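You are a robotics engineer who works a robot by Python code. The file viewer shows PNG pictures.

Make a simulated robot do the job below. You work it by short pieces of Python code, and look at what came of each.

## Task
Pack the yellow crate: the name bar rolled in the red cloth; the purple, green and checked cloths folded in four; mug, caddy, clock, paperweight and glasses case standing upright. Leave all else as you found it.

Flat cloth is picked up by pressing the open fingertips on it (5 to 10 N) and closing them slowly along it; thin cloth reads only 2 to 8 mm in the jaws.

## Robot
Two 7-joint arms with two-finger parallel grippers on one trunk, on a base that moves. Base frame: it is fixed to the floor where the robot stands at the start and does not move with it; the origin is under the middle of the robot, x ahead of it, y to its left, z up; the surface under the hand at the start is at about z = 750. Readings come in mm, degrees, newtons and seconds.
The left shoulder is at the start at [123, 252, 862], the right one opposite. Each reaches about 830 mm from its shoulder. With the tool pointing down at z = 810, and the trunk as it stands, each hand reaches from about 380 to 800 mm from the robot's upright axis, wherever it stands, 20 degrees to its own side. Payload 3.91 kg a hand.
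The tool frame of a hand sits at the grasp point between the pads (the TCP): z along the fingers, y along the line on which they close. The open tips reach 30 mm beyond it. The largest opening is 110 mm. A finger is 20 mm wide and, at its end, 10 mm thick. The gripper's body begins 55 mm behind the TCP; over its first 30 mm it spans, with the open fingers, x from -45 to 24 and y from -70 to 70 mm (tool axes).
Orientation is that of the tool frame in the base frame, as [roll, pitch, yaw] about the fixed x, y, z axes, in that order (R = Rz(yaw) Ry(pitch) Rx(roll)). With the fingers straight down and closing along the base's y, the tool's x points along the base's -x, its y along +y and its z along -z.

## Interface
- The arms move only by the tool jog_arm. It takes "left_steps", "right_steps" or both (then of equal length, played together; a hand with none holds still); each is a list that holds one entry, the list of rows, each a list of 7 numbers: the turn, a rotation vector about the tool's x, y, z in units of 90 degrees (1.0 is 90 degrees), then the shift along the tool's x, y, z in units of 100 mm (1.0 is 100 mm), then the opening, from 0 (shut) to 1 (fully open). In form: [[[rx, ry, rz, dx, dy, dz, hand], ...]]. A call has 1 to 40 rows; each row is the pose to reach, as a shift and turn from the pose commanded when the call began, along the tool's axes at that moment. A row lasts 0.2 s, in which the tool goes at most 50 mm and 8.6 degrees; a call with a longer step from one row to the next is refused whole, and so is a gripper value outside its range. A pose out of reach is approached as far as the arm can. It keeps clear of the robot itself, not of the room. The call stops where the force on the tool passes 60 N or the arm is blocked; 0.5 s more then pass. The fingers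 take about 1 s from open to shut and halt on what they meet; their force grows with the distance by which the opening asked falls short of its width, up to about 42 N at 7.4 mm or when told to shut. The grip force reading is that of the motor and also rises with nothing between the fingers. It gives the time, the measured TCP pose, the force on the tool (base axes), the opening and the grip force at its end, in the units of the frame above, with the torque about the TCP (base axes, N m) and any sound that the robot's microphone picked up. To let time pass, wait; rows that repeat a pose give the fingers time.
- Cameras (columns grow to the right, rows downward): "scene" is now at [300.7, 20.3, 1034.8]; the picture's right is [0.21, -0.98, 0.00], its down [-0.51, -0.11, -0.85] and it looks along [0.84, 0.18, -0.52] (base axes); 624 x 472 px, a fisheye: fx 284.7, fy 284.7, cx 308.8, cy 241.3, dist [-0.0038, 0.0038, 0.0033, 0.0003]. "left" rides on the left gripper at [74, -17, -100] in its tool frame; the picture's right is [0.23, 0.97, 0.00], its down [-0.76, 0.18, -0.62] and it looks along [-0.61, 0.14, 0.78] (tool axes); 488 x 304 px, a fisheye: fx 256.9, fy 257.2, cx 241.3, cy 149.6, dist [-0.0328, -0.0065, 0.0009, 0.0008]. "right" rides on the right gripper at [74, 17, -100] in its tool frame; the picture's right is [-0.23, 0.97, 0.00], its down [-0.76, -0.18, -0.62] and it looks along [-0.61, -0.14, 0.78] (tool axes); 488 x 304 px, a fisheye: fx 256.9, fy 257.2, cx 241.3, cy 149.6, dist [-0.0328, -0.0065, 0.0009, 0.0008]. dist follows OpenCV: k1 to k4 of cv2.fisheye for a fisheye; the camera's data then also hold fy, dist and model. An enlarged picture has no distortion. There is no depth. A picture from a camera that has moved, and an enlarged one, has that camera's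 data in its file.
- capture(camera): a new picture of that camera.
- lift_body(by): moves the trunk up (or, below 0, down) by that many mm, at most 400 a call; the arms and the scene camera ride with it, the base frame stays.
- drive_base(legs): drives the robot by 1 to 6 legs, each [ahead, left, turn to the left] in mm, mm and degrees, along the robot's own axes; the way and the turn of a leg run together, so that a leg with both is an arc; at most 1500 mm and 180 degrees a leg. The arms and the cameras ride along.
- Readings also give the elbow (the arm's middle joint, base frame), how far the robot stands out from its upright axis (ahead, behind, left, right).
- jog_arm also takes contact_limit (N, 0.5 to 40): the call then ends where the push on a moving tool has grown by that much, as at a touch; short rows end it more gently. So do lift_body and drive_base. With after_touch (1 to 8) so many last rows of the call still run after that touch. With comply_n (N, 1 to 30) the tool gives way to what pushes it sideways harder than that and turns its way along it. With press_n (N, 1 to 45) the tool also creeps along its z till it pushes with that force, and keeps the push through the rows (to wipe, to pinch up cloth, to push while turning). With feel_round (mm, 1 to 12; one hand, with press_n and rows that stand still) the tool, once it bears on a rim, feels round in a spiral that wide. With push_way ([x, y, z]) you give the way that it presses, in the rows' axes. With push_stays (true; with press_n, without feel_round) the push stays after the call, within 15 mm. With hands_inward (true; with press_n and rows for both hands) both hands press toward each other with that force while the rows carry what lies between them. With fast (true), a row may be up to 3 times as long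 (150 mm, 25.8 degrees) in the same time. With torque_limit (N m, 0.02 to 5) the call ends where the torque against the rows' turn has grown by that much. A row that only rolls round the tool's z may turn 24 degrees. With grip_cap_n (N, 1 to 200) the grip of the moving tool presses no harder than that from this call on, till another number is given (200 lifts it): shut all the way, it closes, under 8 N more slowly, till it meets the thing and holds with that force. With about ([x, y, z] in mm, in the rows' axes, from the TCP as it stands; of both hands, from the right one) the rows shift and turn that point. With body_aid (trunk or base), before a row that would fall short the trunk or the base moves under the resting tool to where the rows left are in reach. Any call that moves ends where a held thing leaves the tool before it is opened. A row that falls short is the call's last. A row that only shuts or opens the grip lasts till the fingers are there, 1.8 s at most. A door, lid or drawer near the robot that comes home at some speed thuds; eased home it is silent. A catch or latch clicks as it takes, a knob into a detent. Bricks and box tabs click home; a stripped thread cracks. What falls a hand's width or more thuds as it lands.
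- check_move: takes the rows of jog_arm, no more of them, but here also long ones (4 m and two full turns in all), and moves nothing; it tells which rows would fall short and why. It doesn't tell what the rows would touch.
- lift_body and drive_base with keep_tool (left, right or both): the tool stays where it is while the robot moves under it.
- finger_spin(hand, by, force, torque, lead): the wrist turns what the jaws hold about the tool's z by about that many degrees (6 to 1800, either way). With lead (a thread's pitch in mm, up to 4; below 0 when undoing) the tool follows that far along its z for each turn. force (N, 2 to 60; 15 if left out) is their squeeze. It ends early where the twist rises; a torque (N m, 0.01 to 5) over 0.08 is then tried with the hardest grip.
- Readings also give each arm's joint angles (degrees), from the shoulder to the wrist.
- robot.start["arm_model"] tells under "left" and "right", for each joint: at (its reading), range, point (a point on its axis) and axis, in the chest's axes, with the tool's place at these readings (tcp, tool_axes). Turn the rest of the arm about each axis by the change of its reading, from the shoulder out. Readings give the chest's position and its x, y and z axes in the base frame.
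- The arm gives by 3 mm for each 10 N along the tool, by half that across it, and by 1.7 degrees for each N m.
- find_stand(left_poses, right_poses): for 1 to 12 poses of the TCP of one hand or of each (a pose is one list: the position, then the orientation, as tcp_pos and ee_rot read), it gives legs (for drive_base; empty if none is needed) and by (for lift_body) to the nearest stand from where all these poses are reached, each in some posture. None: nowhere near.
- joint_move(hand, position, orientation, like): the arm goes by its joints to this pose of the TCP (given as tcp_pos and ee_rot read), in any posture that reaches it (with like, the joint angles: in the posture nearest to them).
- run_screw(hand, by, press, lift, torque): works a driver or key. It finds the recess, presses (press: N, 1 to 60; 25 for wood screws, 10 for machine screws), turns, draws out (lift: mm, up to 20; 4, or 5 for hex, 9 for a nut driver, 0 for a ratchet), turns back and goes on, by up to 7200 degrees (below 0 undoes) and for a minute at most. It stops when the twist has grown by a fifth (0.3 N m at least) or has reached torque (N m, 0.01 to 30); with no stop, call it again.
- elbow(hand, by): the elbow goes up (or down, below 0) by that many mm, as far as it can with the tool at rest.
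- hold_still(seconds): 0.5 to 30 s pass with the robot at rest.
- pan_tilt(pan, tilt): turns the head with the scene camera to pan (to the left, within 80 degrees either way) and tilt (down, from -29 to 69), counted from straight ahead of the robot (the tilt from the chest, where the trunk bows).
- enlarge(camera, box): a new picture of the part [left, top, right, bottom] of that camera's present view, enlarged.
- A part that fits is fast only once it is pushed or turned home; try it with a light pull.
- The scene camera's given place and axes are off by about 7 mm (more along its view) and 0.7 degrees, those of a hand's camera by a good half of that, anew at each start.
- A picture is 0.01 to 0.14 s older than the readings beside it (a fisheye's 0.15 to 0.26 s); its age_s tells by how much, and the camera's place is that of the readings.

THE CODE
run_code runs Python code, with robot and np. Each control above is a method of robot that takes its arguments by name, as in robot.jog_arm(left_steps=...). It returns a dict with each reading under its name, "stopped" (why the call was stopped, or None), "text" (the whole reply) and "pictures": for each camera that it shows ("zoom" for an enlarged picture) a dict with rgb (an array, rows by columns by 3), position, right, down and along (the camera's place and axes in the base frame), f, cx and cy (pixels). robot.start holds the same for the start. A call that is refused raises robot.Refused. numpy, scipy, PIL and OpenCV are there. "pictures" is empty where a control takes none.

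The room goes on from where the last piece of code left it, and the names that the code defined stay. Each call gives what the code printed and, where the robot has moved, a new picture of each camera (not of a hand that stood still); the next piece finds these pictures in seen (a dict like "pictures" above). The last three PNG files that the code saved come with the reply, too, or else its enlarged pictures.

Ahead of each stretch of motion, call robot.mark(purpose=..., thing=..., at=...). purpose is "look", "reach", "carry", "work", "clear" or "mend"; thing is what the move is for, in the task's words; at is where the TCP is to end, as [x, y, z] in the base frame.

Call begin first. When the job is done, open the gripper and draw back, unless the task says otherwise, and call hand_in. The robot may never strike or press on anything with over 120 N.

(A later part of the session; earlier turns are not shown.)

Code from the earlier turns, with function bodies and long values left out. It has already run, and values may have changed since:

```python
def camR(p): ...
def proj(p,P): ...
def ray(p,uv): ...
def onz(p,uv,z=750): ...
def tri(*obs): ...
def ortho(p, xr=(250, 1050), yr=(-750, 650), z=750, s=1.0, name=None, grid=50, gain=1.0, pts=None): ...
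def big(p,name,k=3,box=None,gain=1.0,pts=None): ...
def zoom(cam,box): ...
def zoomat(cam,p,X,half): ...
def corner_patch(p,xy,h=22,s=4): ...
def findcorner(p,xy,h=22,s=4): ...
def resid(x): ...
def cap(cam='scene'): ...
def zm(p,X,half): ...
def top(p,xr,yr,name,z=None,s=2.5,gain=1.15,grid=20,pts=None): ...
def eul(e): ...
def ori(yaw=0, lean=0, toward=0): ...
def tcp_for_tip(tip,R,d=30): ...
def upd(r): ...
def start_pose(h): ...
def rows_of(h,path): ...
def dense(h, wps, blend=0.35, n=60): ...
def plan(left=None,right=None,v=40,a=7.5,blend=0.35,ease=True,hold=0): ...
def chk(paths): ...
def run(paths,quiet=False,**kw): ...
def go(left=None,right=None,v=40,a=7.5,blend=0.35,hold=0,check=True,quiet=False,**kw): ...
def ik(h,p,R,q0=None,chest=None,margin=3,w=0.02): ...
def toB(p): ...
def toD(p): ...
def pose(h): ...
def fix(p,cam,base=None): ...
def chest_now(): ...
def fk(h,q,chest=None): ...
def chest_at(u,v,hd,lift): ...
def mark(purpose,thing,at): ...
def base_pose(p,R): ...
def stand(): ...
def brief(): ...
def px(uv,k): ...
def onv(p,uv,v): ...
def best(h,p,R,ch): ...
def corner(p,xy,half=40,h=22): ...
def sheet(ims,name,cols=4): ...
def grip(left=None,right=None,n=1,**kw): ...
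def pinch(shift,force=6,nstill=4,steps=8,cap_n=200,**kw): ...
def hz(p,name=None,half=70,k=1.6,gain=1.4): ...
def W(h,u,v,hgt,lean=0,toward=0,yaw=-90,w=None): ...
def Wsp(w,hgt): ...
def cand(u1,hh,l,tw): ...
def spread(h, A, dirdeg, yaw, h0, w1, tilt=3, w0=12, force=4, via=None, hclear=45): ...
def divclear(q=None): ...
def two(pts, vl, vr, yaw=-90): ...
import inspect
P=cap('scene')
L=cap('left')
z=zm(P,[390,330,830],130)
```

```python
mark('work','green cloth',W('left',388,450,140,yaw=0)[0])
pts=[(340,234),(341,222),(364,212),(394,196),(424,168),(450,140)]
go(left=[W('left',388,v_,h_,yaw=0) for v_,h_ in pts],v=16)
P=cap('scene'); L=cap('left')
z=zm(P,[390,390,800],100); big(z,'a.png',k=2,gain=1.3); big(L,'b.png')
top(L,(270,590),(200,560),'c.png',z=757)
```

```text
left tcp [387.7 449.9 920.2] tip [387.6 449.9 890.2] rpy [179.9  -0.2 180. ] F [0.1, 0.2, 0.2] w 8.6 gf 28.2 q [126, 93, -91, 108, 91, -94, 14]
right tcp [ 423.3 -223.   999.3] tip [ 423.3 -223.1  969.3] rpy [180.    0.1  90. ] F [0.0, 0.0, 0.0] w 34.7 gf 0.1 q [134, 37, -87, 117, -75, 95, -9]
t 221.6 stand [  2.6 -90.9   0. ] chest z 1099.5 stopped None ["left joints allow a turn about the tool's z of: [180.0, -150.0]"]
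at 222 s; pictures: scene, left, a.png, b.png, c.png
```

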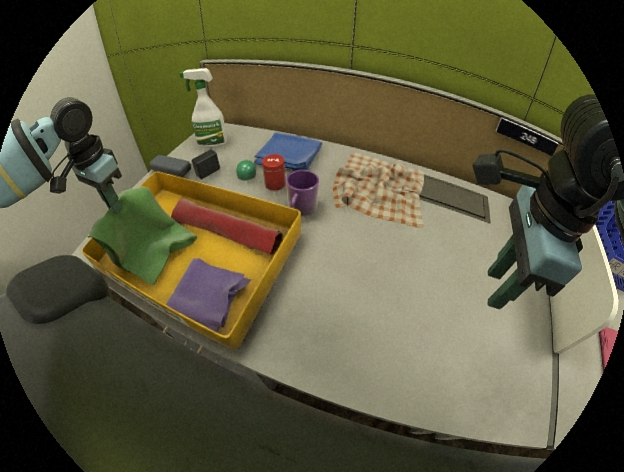

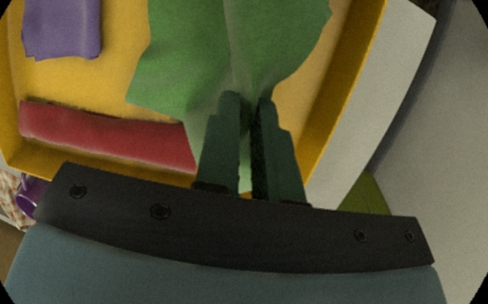

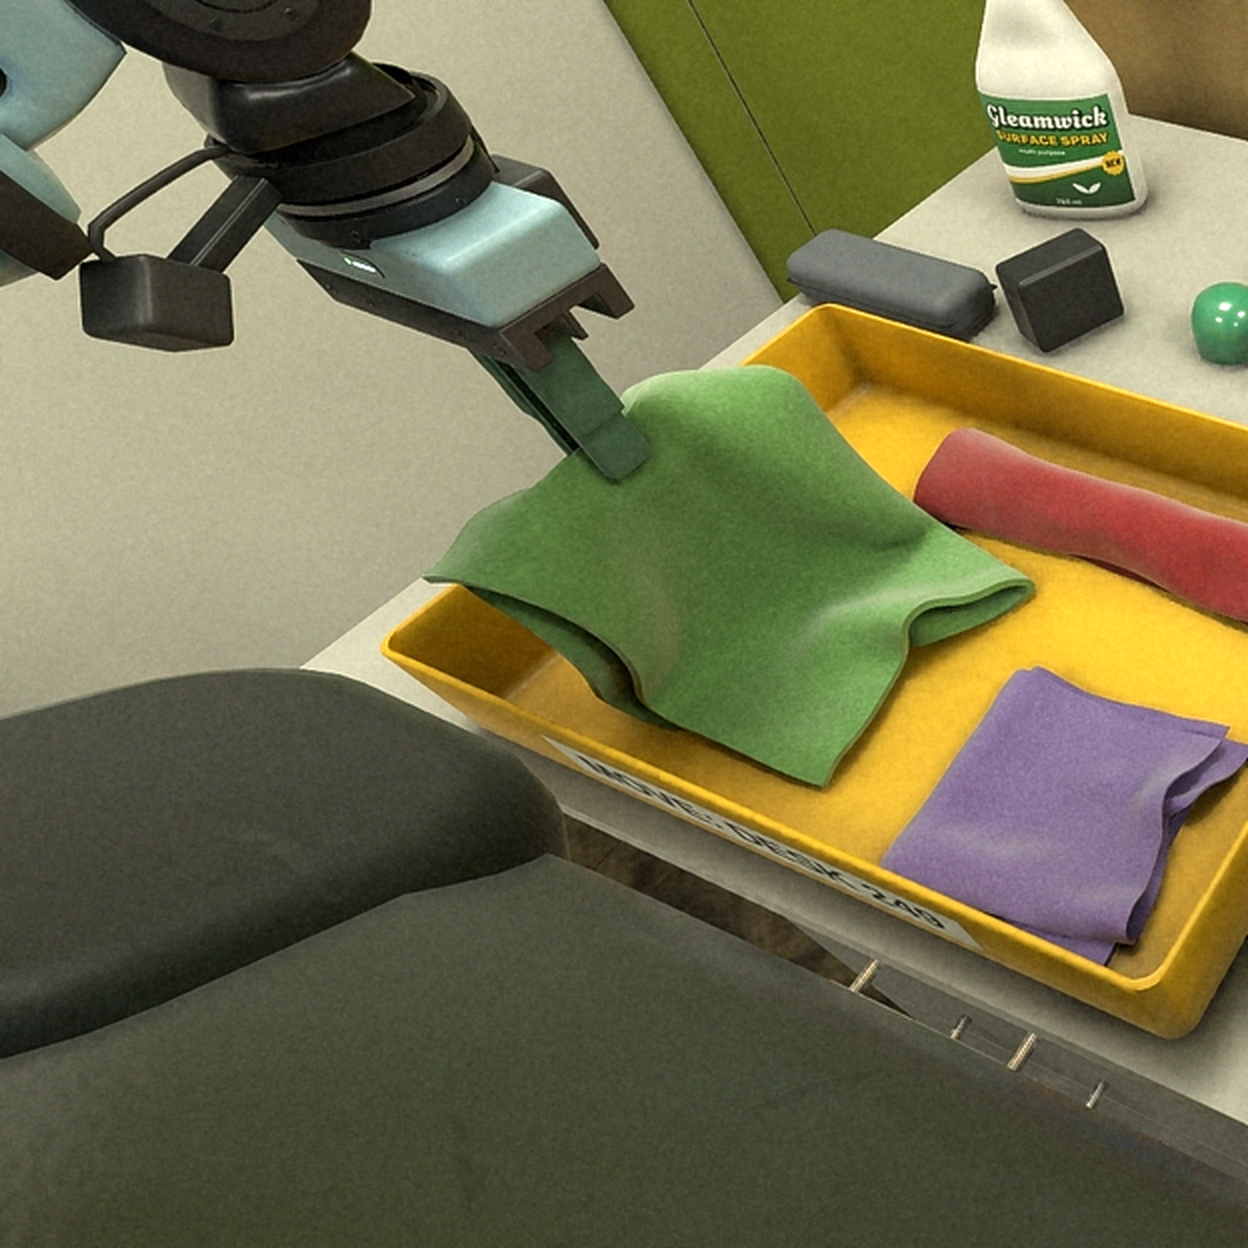

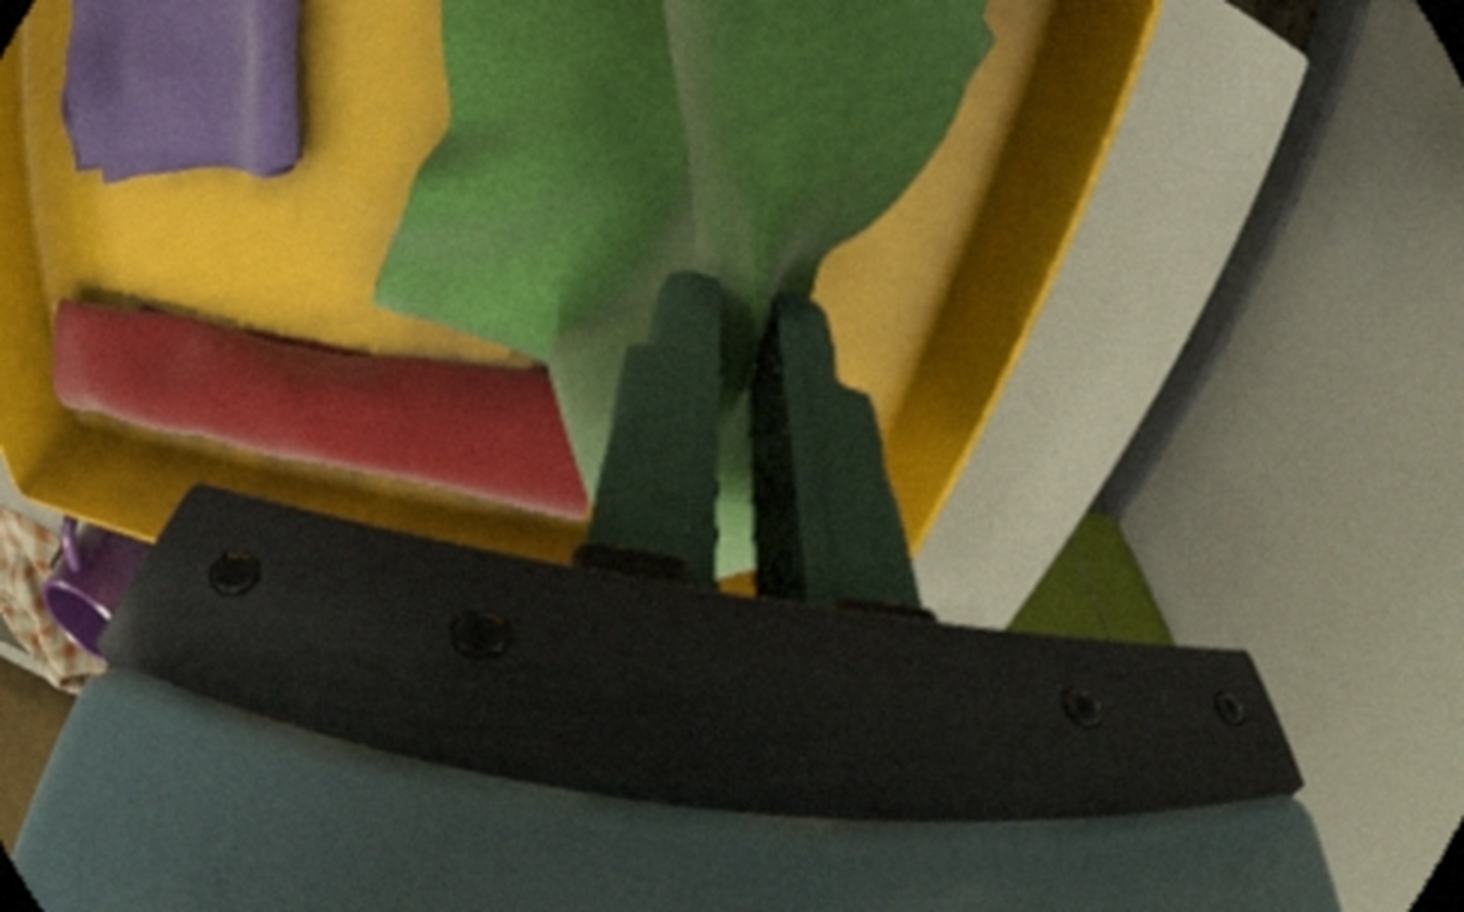

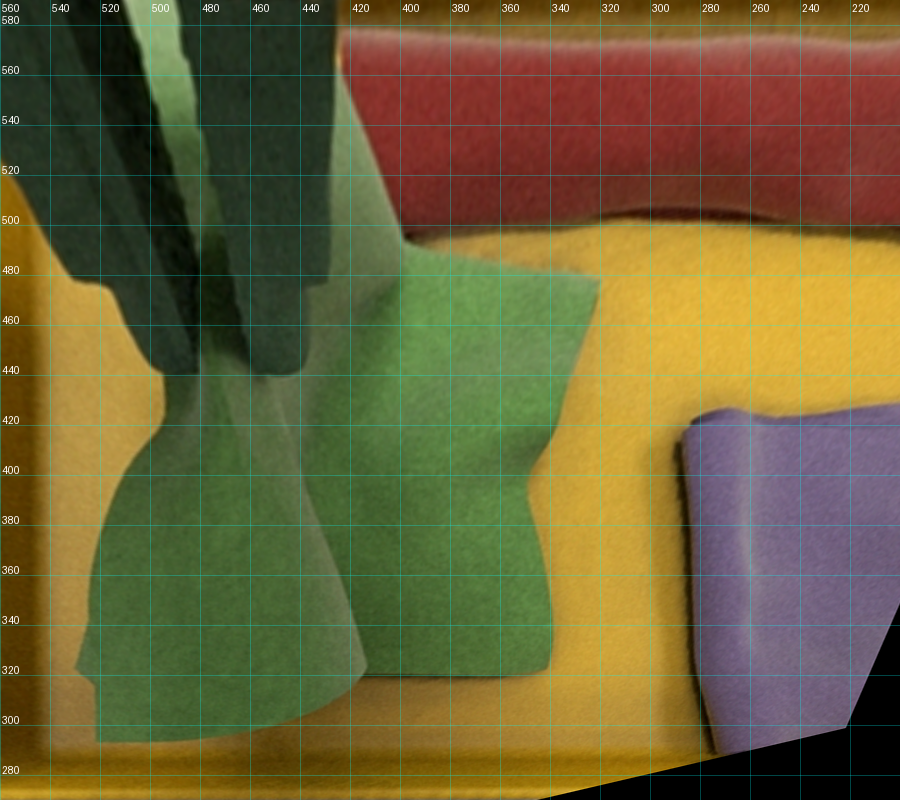

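```python
mark('work','green cloth',W('left',390,415,58,yaw=0)[0])
pts=[(472,114,0),(484,96,0),(468,88,5),(440,76,10),(415,58,14)]
go(left=[W('left',390,v_,h_,l,270,yaw=0) for v_,h_,l in pts],v=16)
P=cap('scene'); L=cap('left')
z=zm(P,[390,400,790],80); big(z,'a.png',k=2,gain=1.3); big(L,'b.png')
top(L,(270,590),(200,560),'c.png',z=760)
```

```text
left tcp [390.3 407.4 837.4] tip [390.2 414.6 808.3] rpy [166.2  -0.2 179.9] F [0.3, 0.2, 0.6] w 8.2 gf 26.2 q [115, 88, -97, 118, 72, -87, 32]
right tcp [ 423.5 -223.   999.2] tip [ 423.4 -223.   969.2] rpy [-179.9    0.1   90. ] F [0.0, 0.2, -0.1] w 34.7 gf 0.1 q [134, 37, -87, 117, -75, 95, -9]
t 224.4 stand [  2.6 -90.9   0. ] chest z 1099.5 stopped None ["left joints allow a turn about the tool's z of: [200.0, -140.0]"]
at 224 s; pictures: scene, left, a.png, b.png, c.png
```

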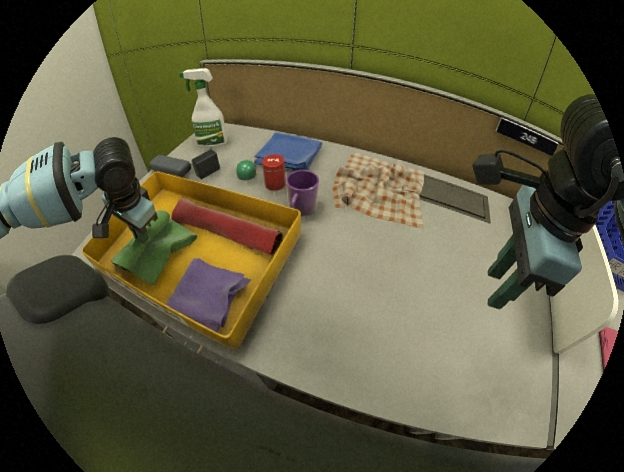

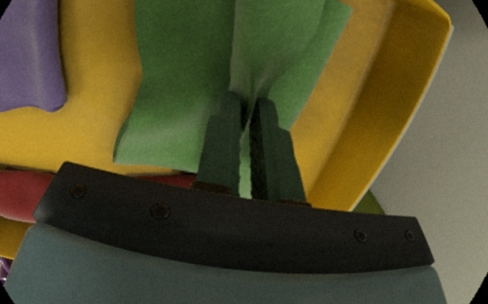

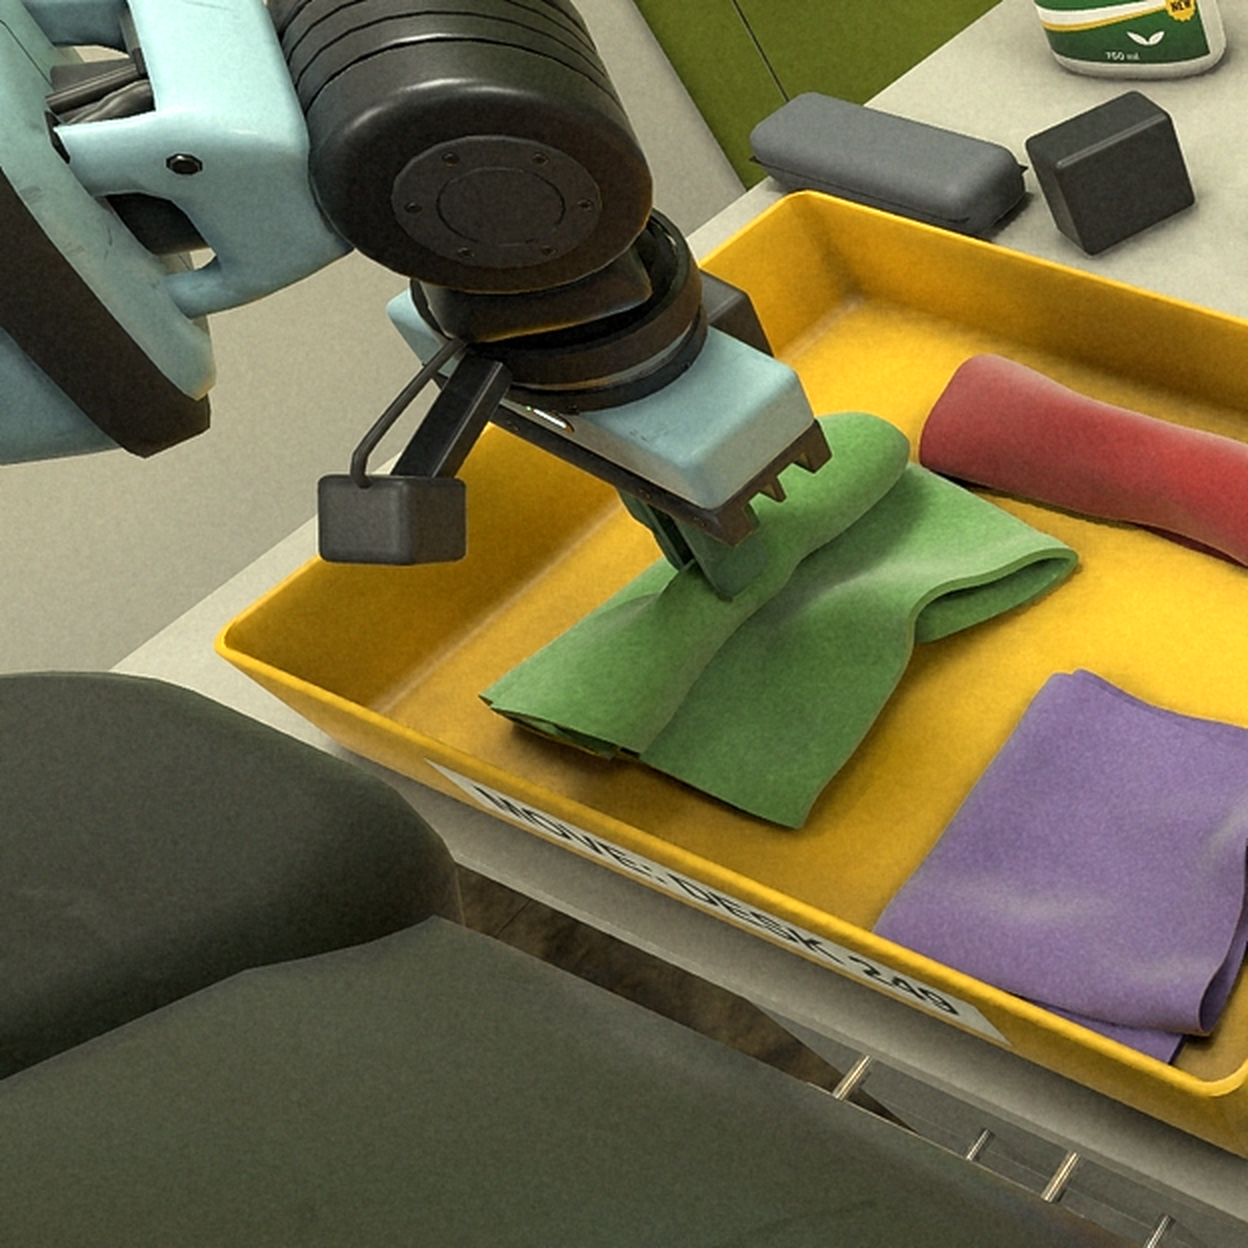

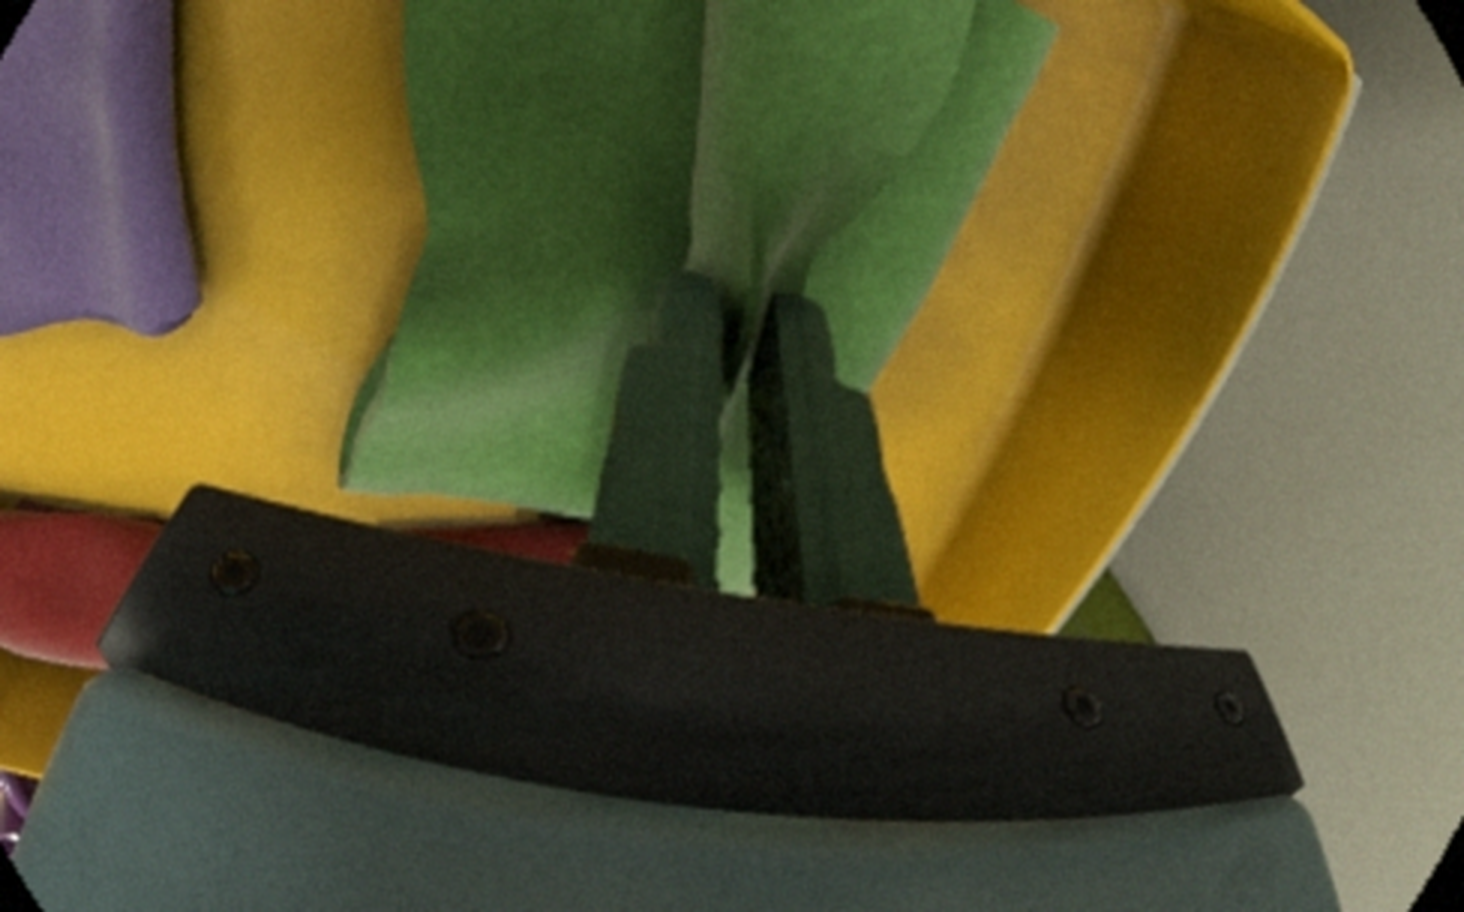

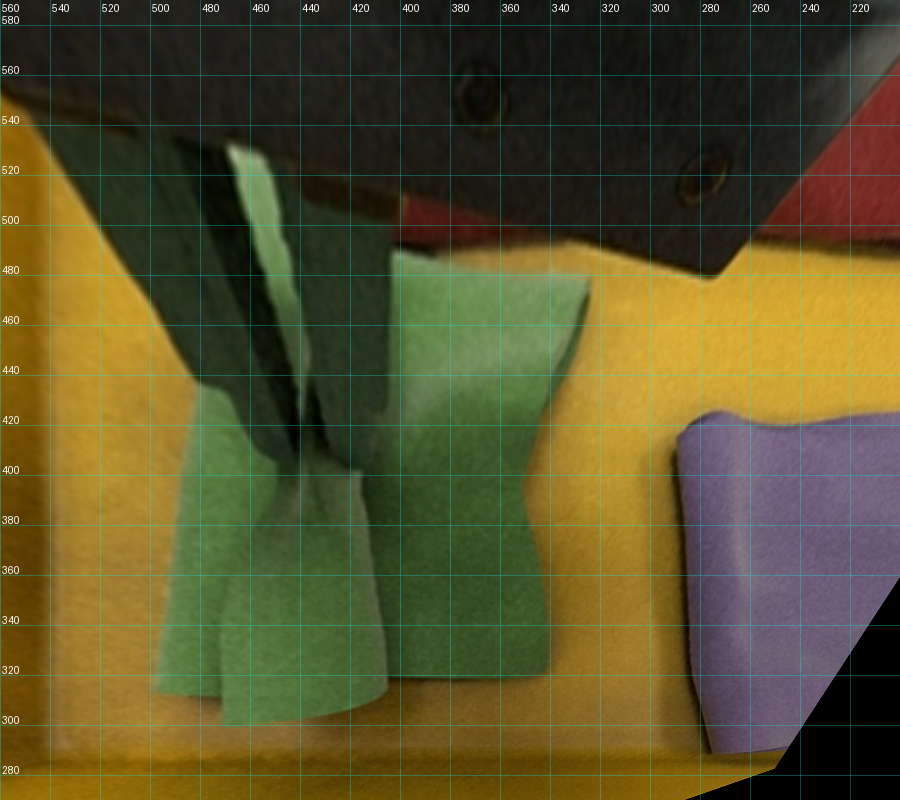

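```python
mark('work','green cloth',W('left',392,382,30,15,270,yaw=0)[0])
pts=[(394,42,15),(382,28,15)]
go(left=[W('left',393,v_,h_,l,270,yaw=0) for v_,h_,l in pts],v=14)
P=cap('scene'); L=cap('left')
z=zm(P,[390,400,790],70); big(z,'a.png',k=2,gain=1.3); big(L,'b.png')
top(L,(270,590),(200,560),'c.png',z=765)
```

```text
left tcp [392.9 373.9 808.3] tip [392.9 381.6 779.3] rpy [165.   -0.1 180. ] F [-0.2, 0.6, 1.9] w 8.2 gf 26.8 q [111, 83, -98, 120, 68, -85, 41]
right tcp [ 423.2 -223.   999.3] tip [ 423.2 -223.1  969.3] rpy [180.    0.1  90. ] F [0.0, 0.1, 0.1] w 34.7 gf 0.0 q [134, 37, -87, 117, -75, 95, -9]
t 225.9 stand [  2.6 -90.9   0. ] chest z 1099.5 stopped None ["left joints allow a turn about the tool's z of: [210.0, -130.0]"]
at 226 s; pictures: scene, left, a.png, b.png, c.png
```

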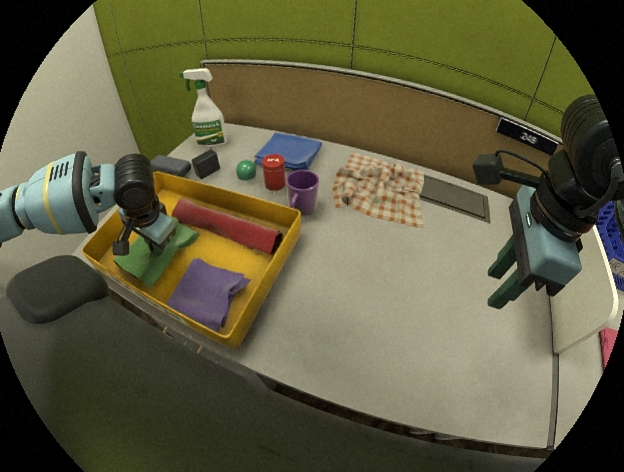

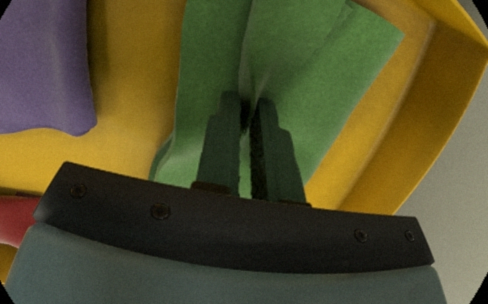

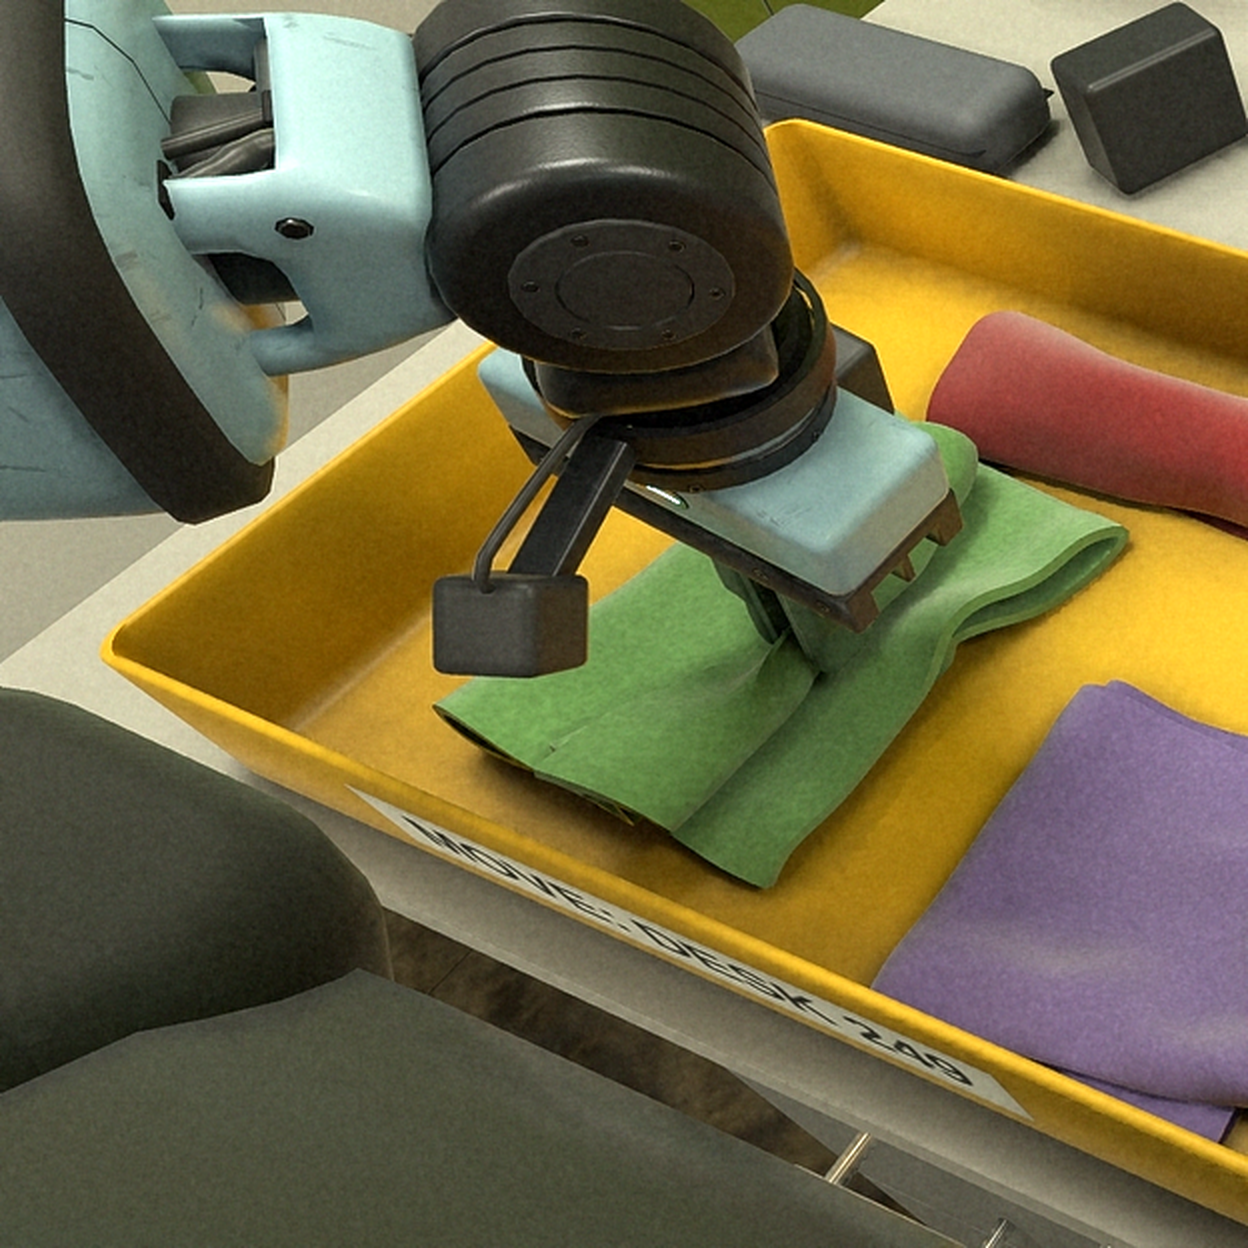

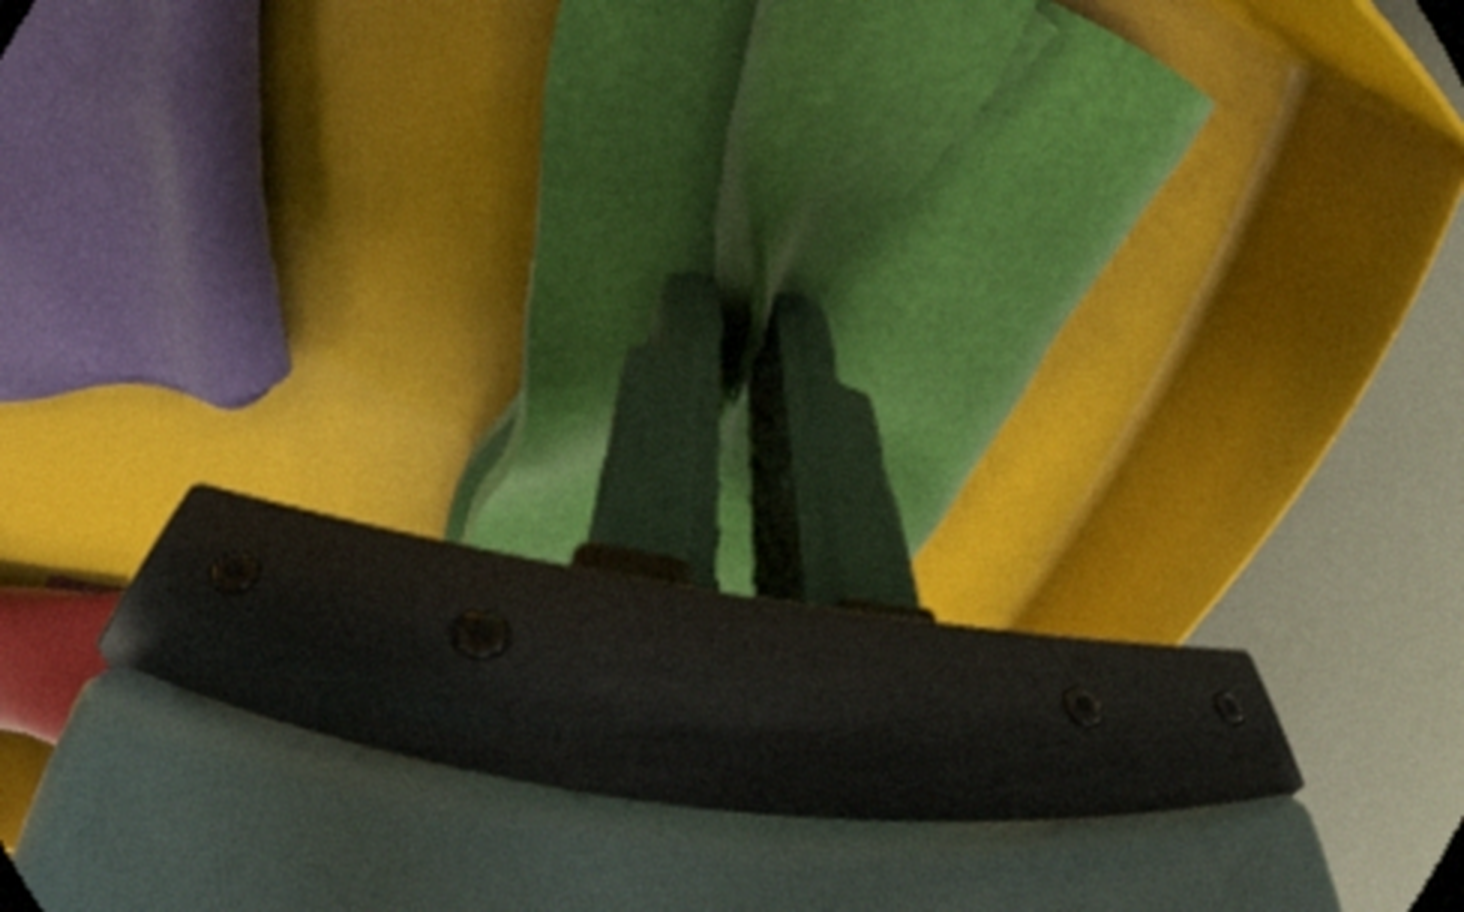

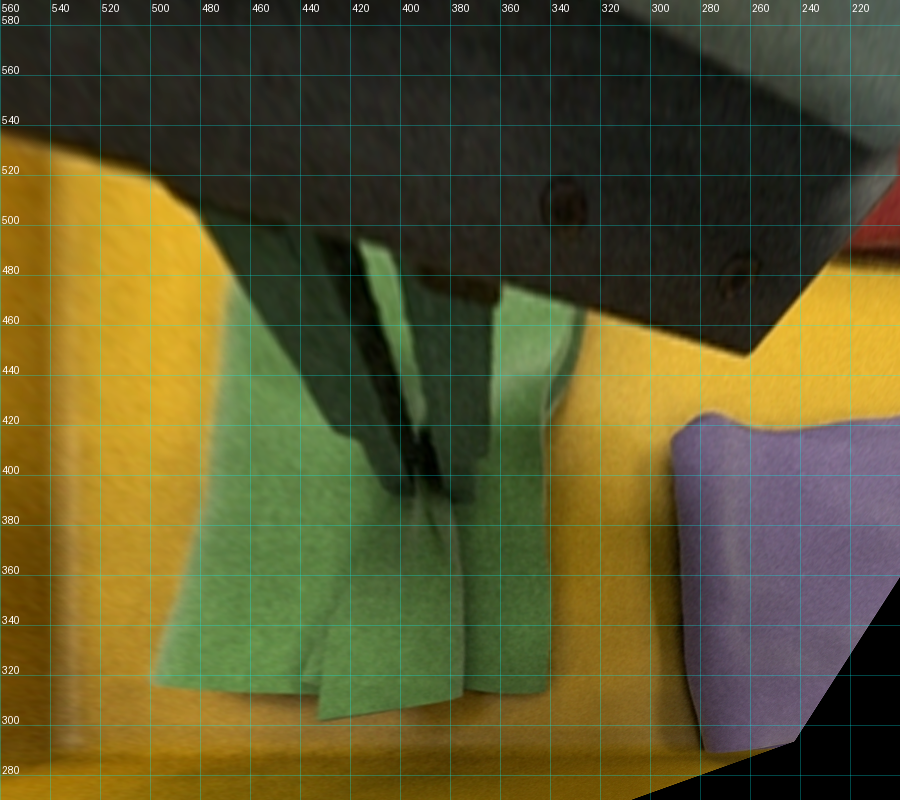

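```python
mark('clear','green cloth',W('left',393,405,85,3,90,yaw=0)[0])
grip(left=24,n=2,quiet=True)
go(left=[W('left',393,378,50,12,270,yaw=0,w=24),W('left',393,410,88,3,90,yaw=0,w=14)],v=25)
P=cap('scene'); L=cap('left')
z=zm(P,[390,400,790],65); big(z,'a.png',k=2,gain=1.3); big(L,'b.png')
top(L,(270,590),(200,560),'c.png',z=778)
```

```text
left tcp [392.6 411.1 868.9] tip [392.5 409.5 838.9] rpy [-177.    -0.1  180. ] F [0.2, 0.1, 0.8] w 13.7 gf 0.0 q [116, 92, -91, 111, 91, -84, 19]
right tcp [ 423.4 -223.1  999.2] tip [ 423.3 -223.2  969.2] rpy [-179.9    0.1   90. ] F [-0.1, 0.3, 0.0] w 34.7 gf 0.1 q [134, 37, -87, 117, -75, 95, -9]
t 228.2 stand [  2.6 -90.9   0. ] chest z 1099.5 stopped None ["left joints allow a turn about the tool's z of: [190.0, -150.0]"]
at 228 s; pictures: scene, left, a.png, b.png, c.png
```

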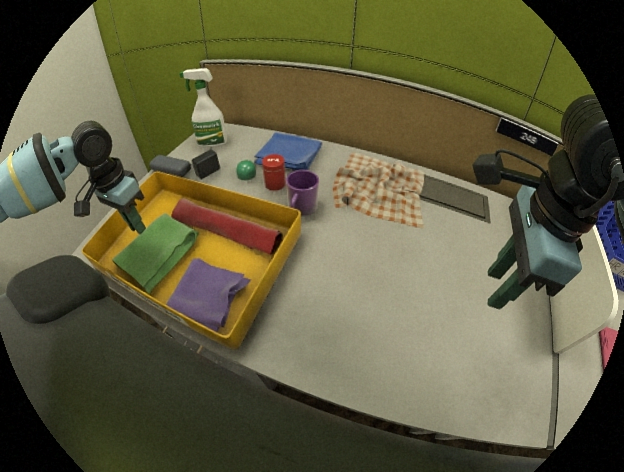

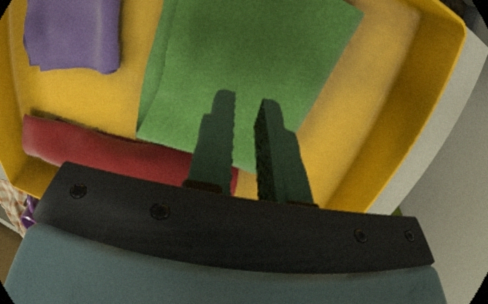

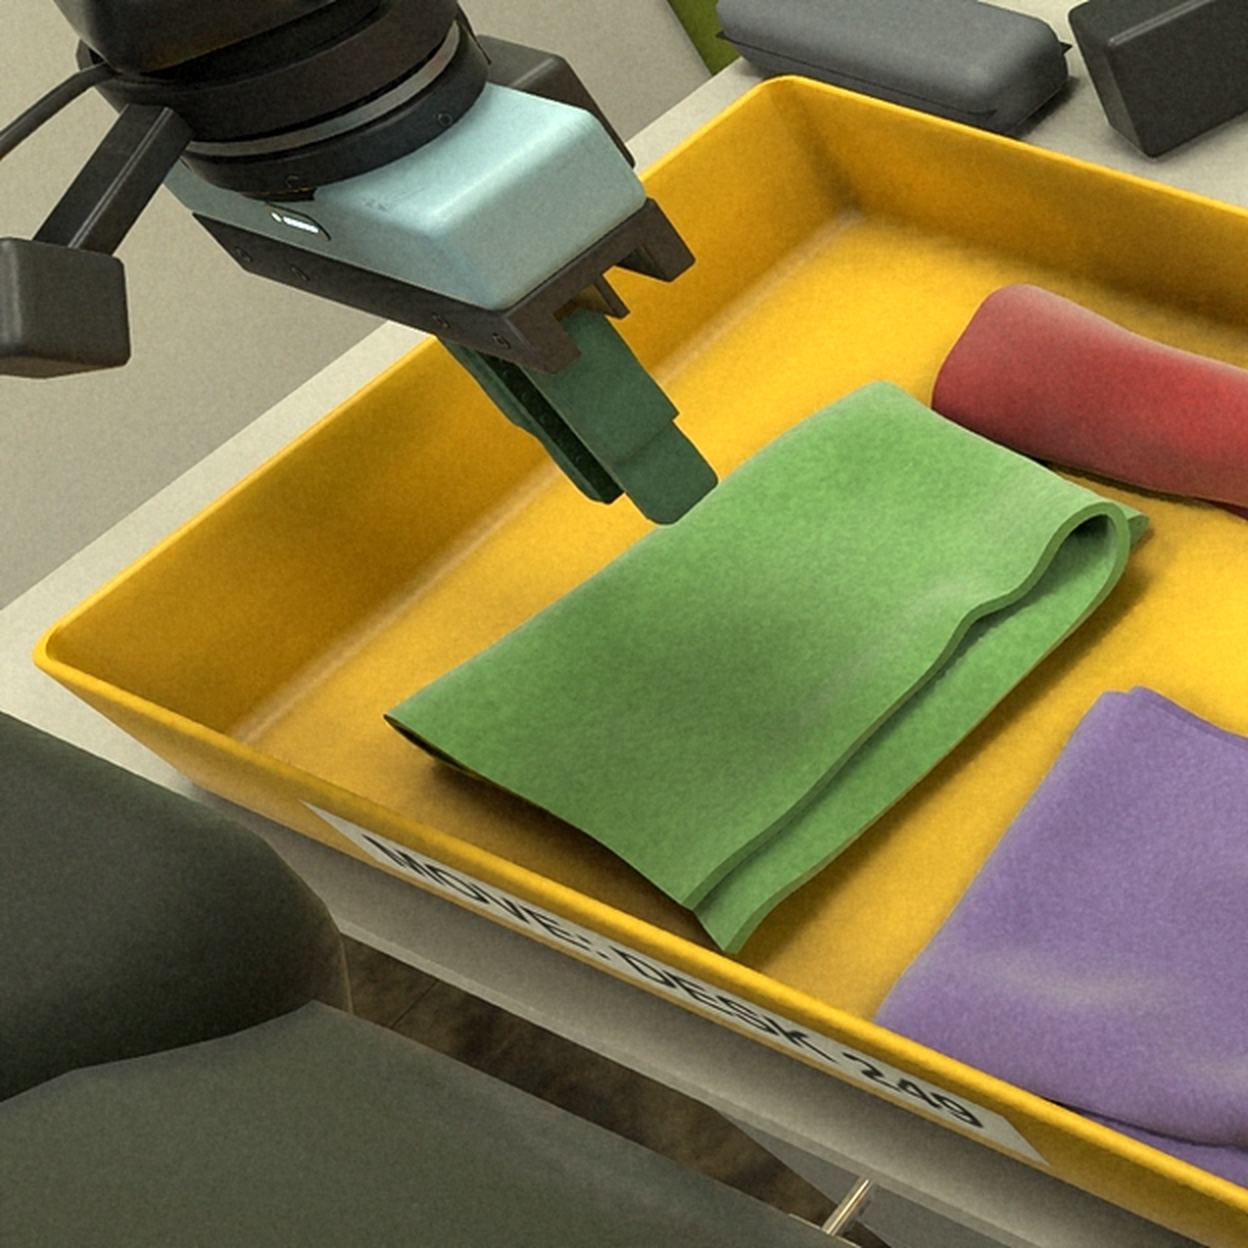

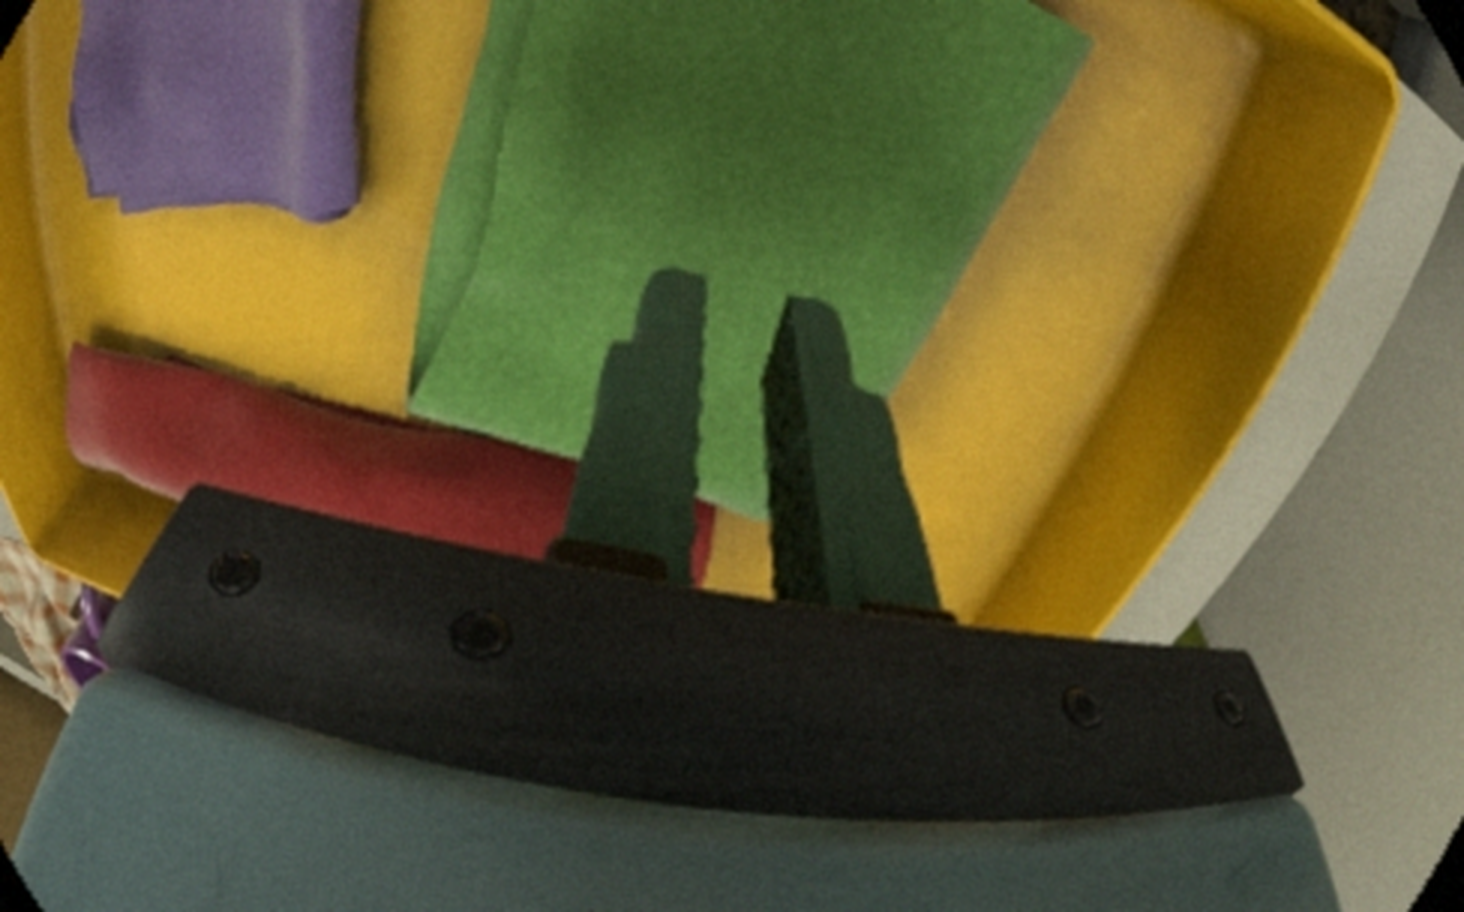

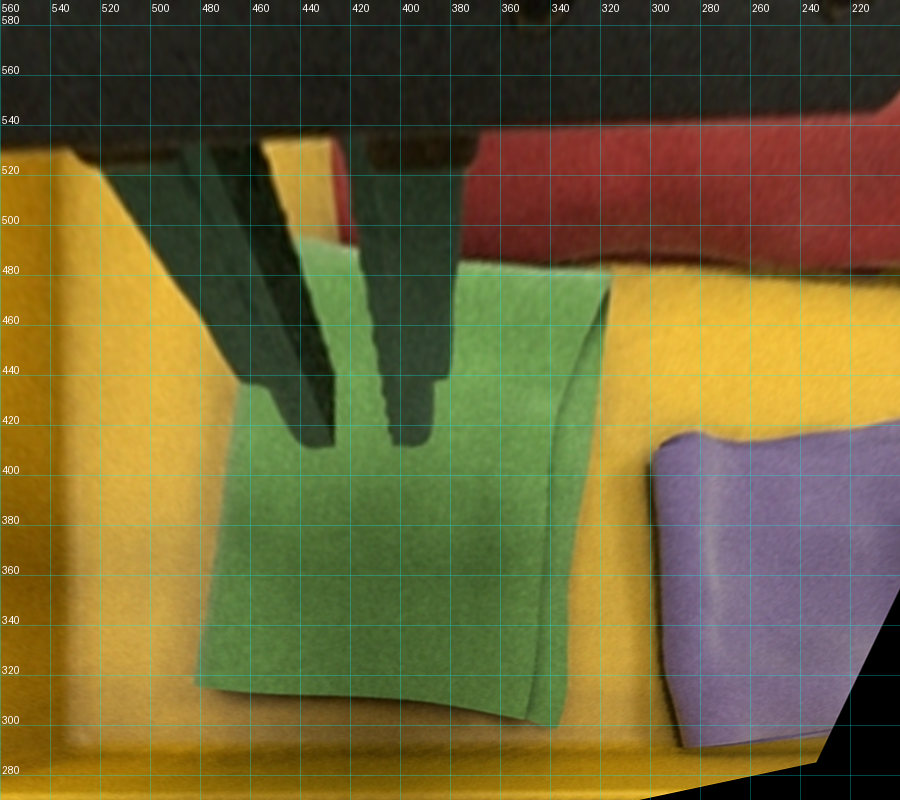

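```python
P=cap('scene')
q=top(P,(600,1020),(-240,220),'a.png',s=3,grid=20)
z=zm(P,[820,-30,755],58); big(z,'b.png',k=2,gain=1.2)
print(P['position'], stand())
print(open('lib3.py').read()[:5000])
```

```text
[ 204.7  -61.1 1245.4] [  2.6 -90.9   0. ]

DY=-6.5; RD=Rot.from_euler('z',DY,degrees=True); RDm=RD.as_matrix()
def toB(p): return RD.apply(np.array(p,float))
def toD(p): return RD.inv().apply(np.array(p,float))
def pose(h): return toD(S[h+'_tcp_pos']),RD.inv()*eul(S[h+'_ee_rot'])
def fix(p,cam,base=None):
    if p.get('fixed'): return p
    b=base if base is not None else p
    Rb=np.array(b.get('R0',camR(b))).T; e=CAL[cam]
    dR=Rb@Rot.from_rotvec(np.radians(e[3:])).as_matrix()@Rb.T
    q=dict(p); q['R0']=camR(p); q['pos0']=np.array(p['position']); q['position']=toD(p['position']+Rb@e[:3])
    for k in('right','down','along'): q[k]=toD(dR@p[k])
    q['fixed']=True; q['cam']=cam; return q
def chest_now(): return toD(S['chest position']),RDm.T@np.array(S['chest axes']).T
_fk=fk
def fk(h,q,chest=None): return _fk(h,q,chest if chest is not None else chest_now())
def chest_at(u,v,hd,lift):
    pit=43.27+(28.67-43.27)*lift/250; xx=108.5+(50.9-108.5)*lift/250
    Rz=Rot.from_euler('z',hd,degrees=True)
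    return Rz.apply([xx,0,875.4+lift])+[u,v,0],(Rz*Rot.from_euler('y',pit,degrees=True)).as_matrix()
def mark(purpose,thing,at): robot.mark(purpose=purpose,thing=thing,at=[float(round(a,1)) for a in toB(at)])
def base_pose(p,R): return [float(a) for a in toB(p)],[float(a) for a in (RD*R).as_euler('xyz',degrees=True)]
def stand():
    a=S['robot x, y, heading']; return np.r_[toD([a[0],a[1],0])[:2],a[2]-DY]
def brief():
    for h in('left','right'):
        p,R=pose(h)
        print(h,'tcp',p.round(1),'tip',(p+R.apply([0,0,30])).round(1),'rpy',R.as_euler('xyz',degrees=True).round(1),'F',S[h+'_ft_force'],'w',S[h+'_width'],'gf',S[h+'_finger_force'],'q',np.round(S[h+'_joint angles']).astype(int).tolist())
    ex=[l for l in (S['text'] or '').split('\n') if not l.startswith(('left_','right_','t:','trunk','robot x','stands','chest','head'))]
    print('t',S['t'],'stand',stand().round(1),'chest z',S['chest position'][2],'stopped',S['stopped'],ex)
at 228 s; pictures: a.png, b.png
```

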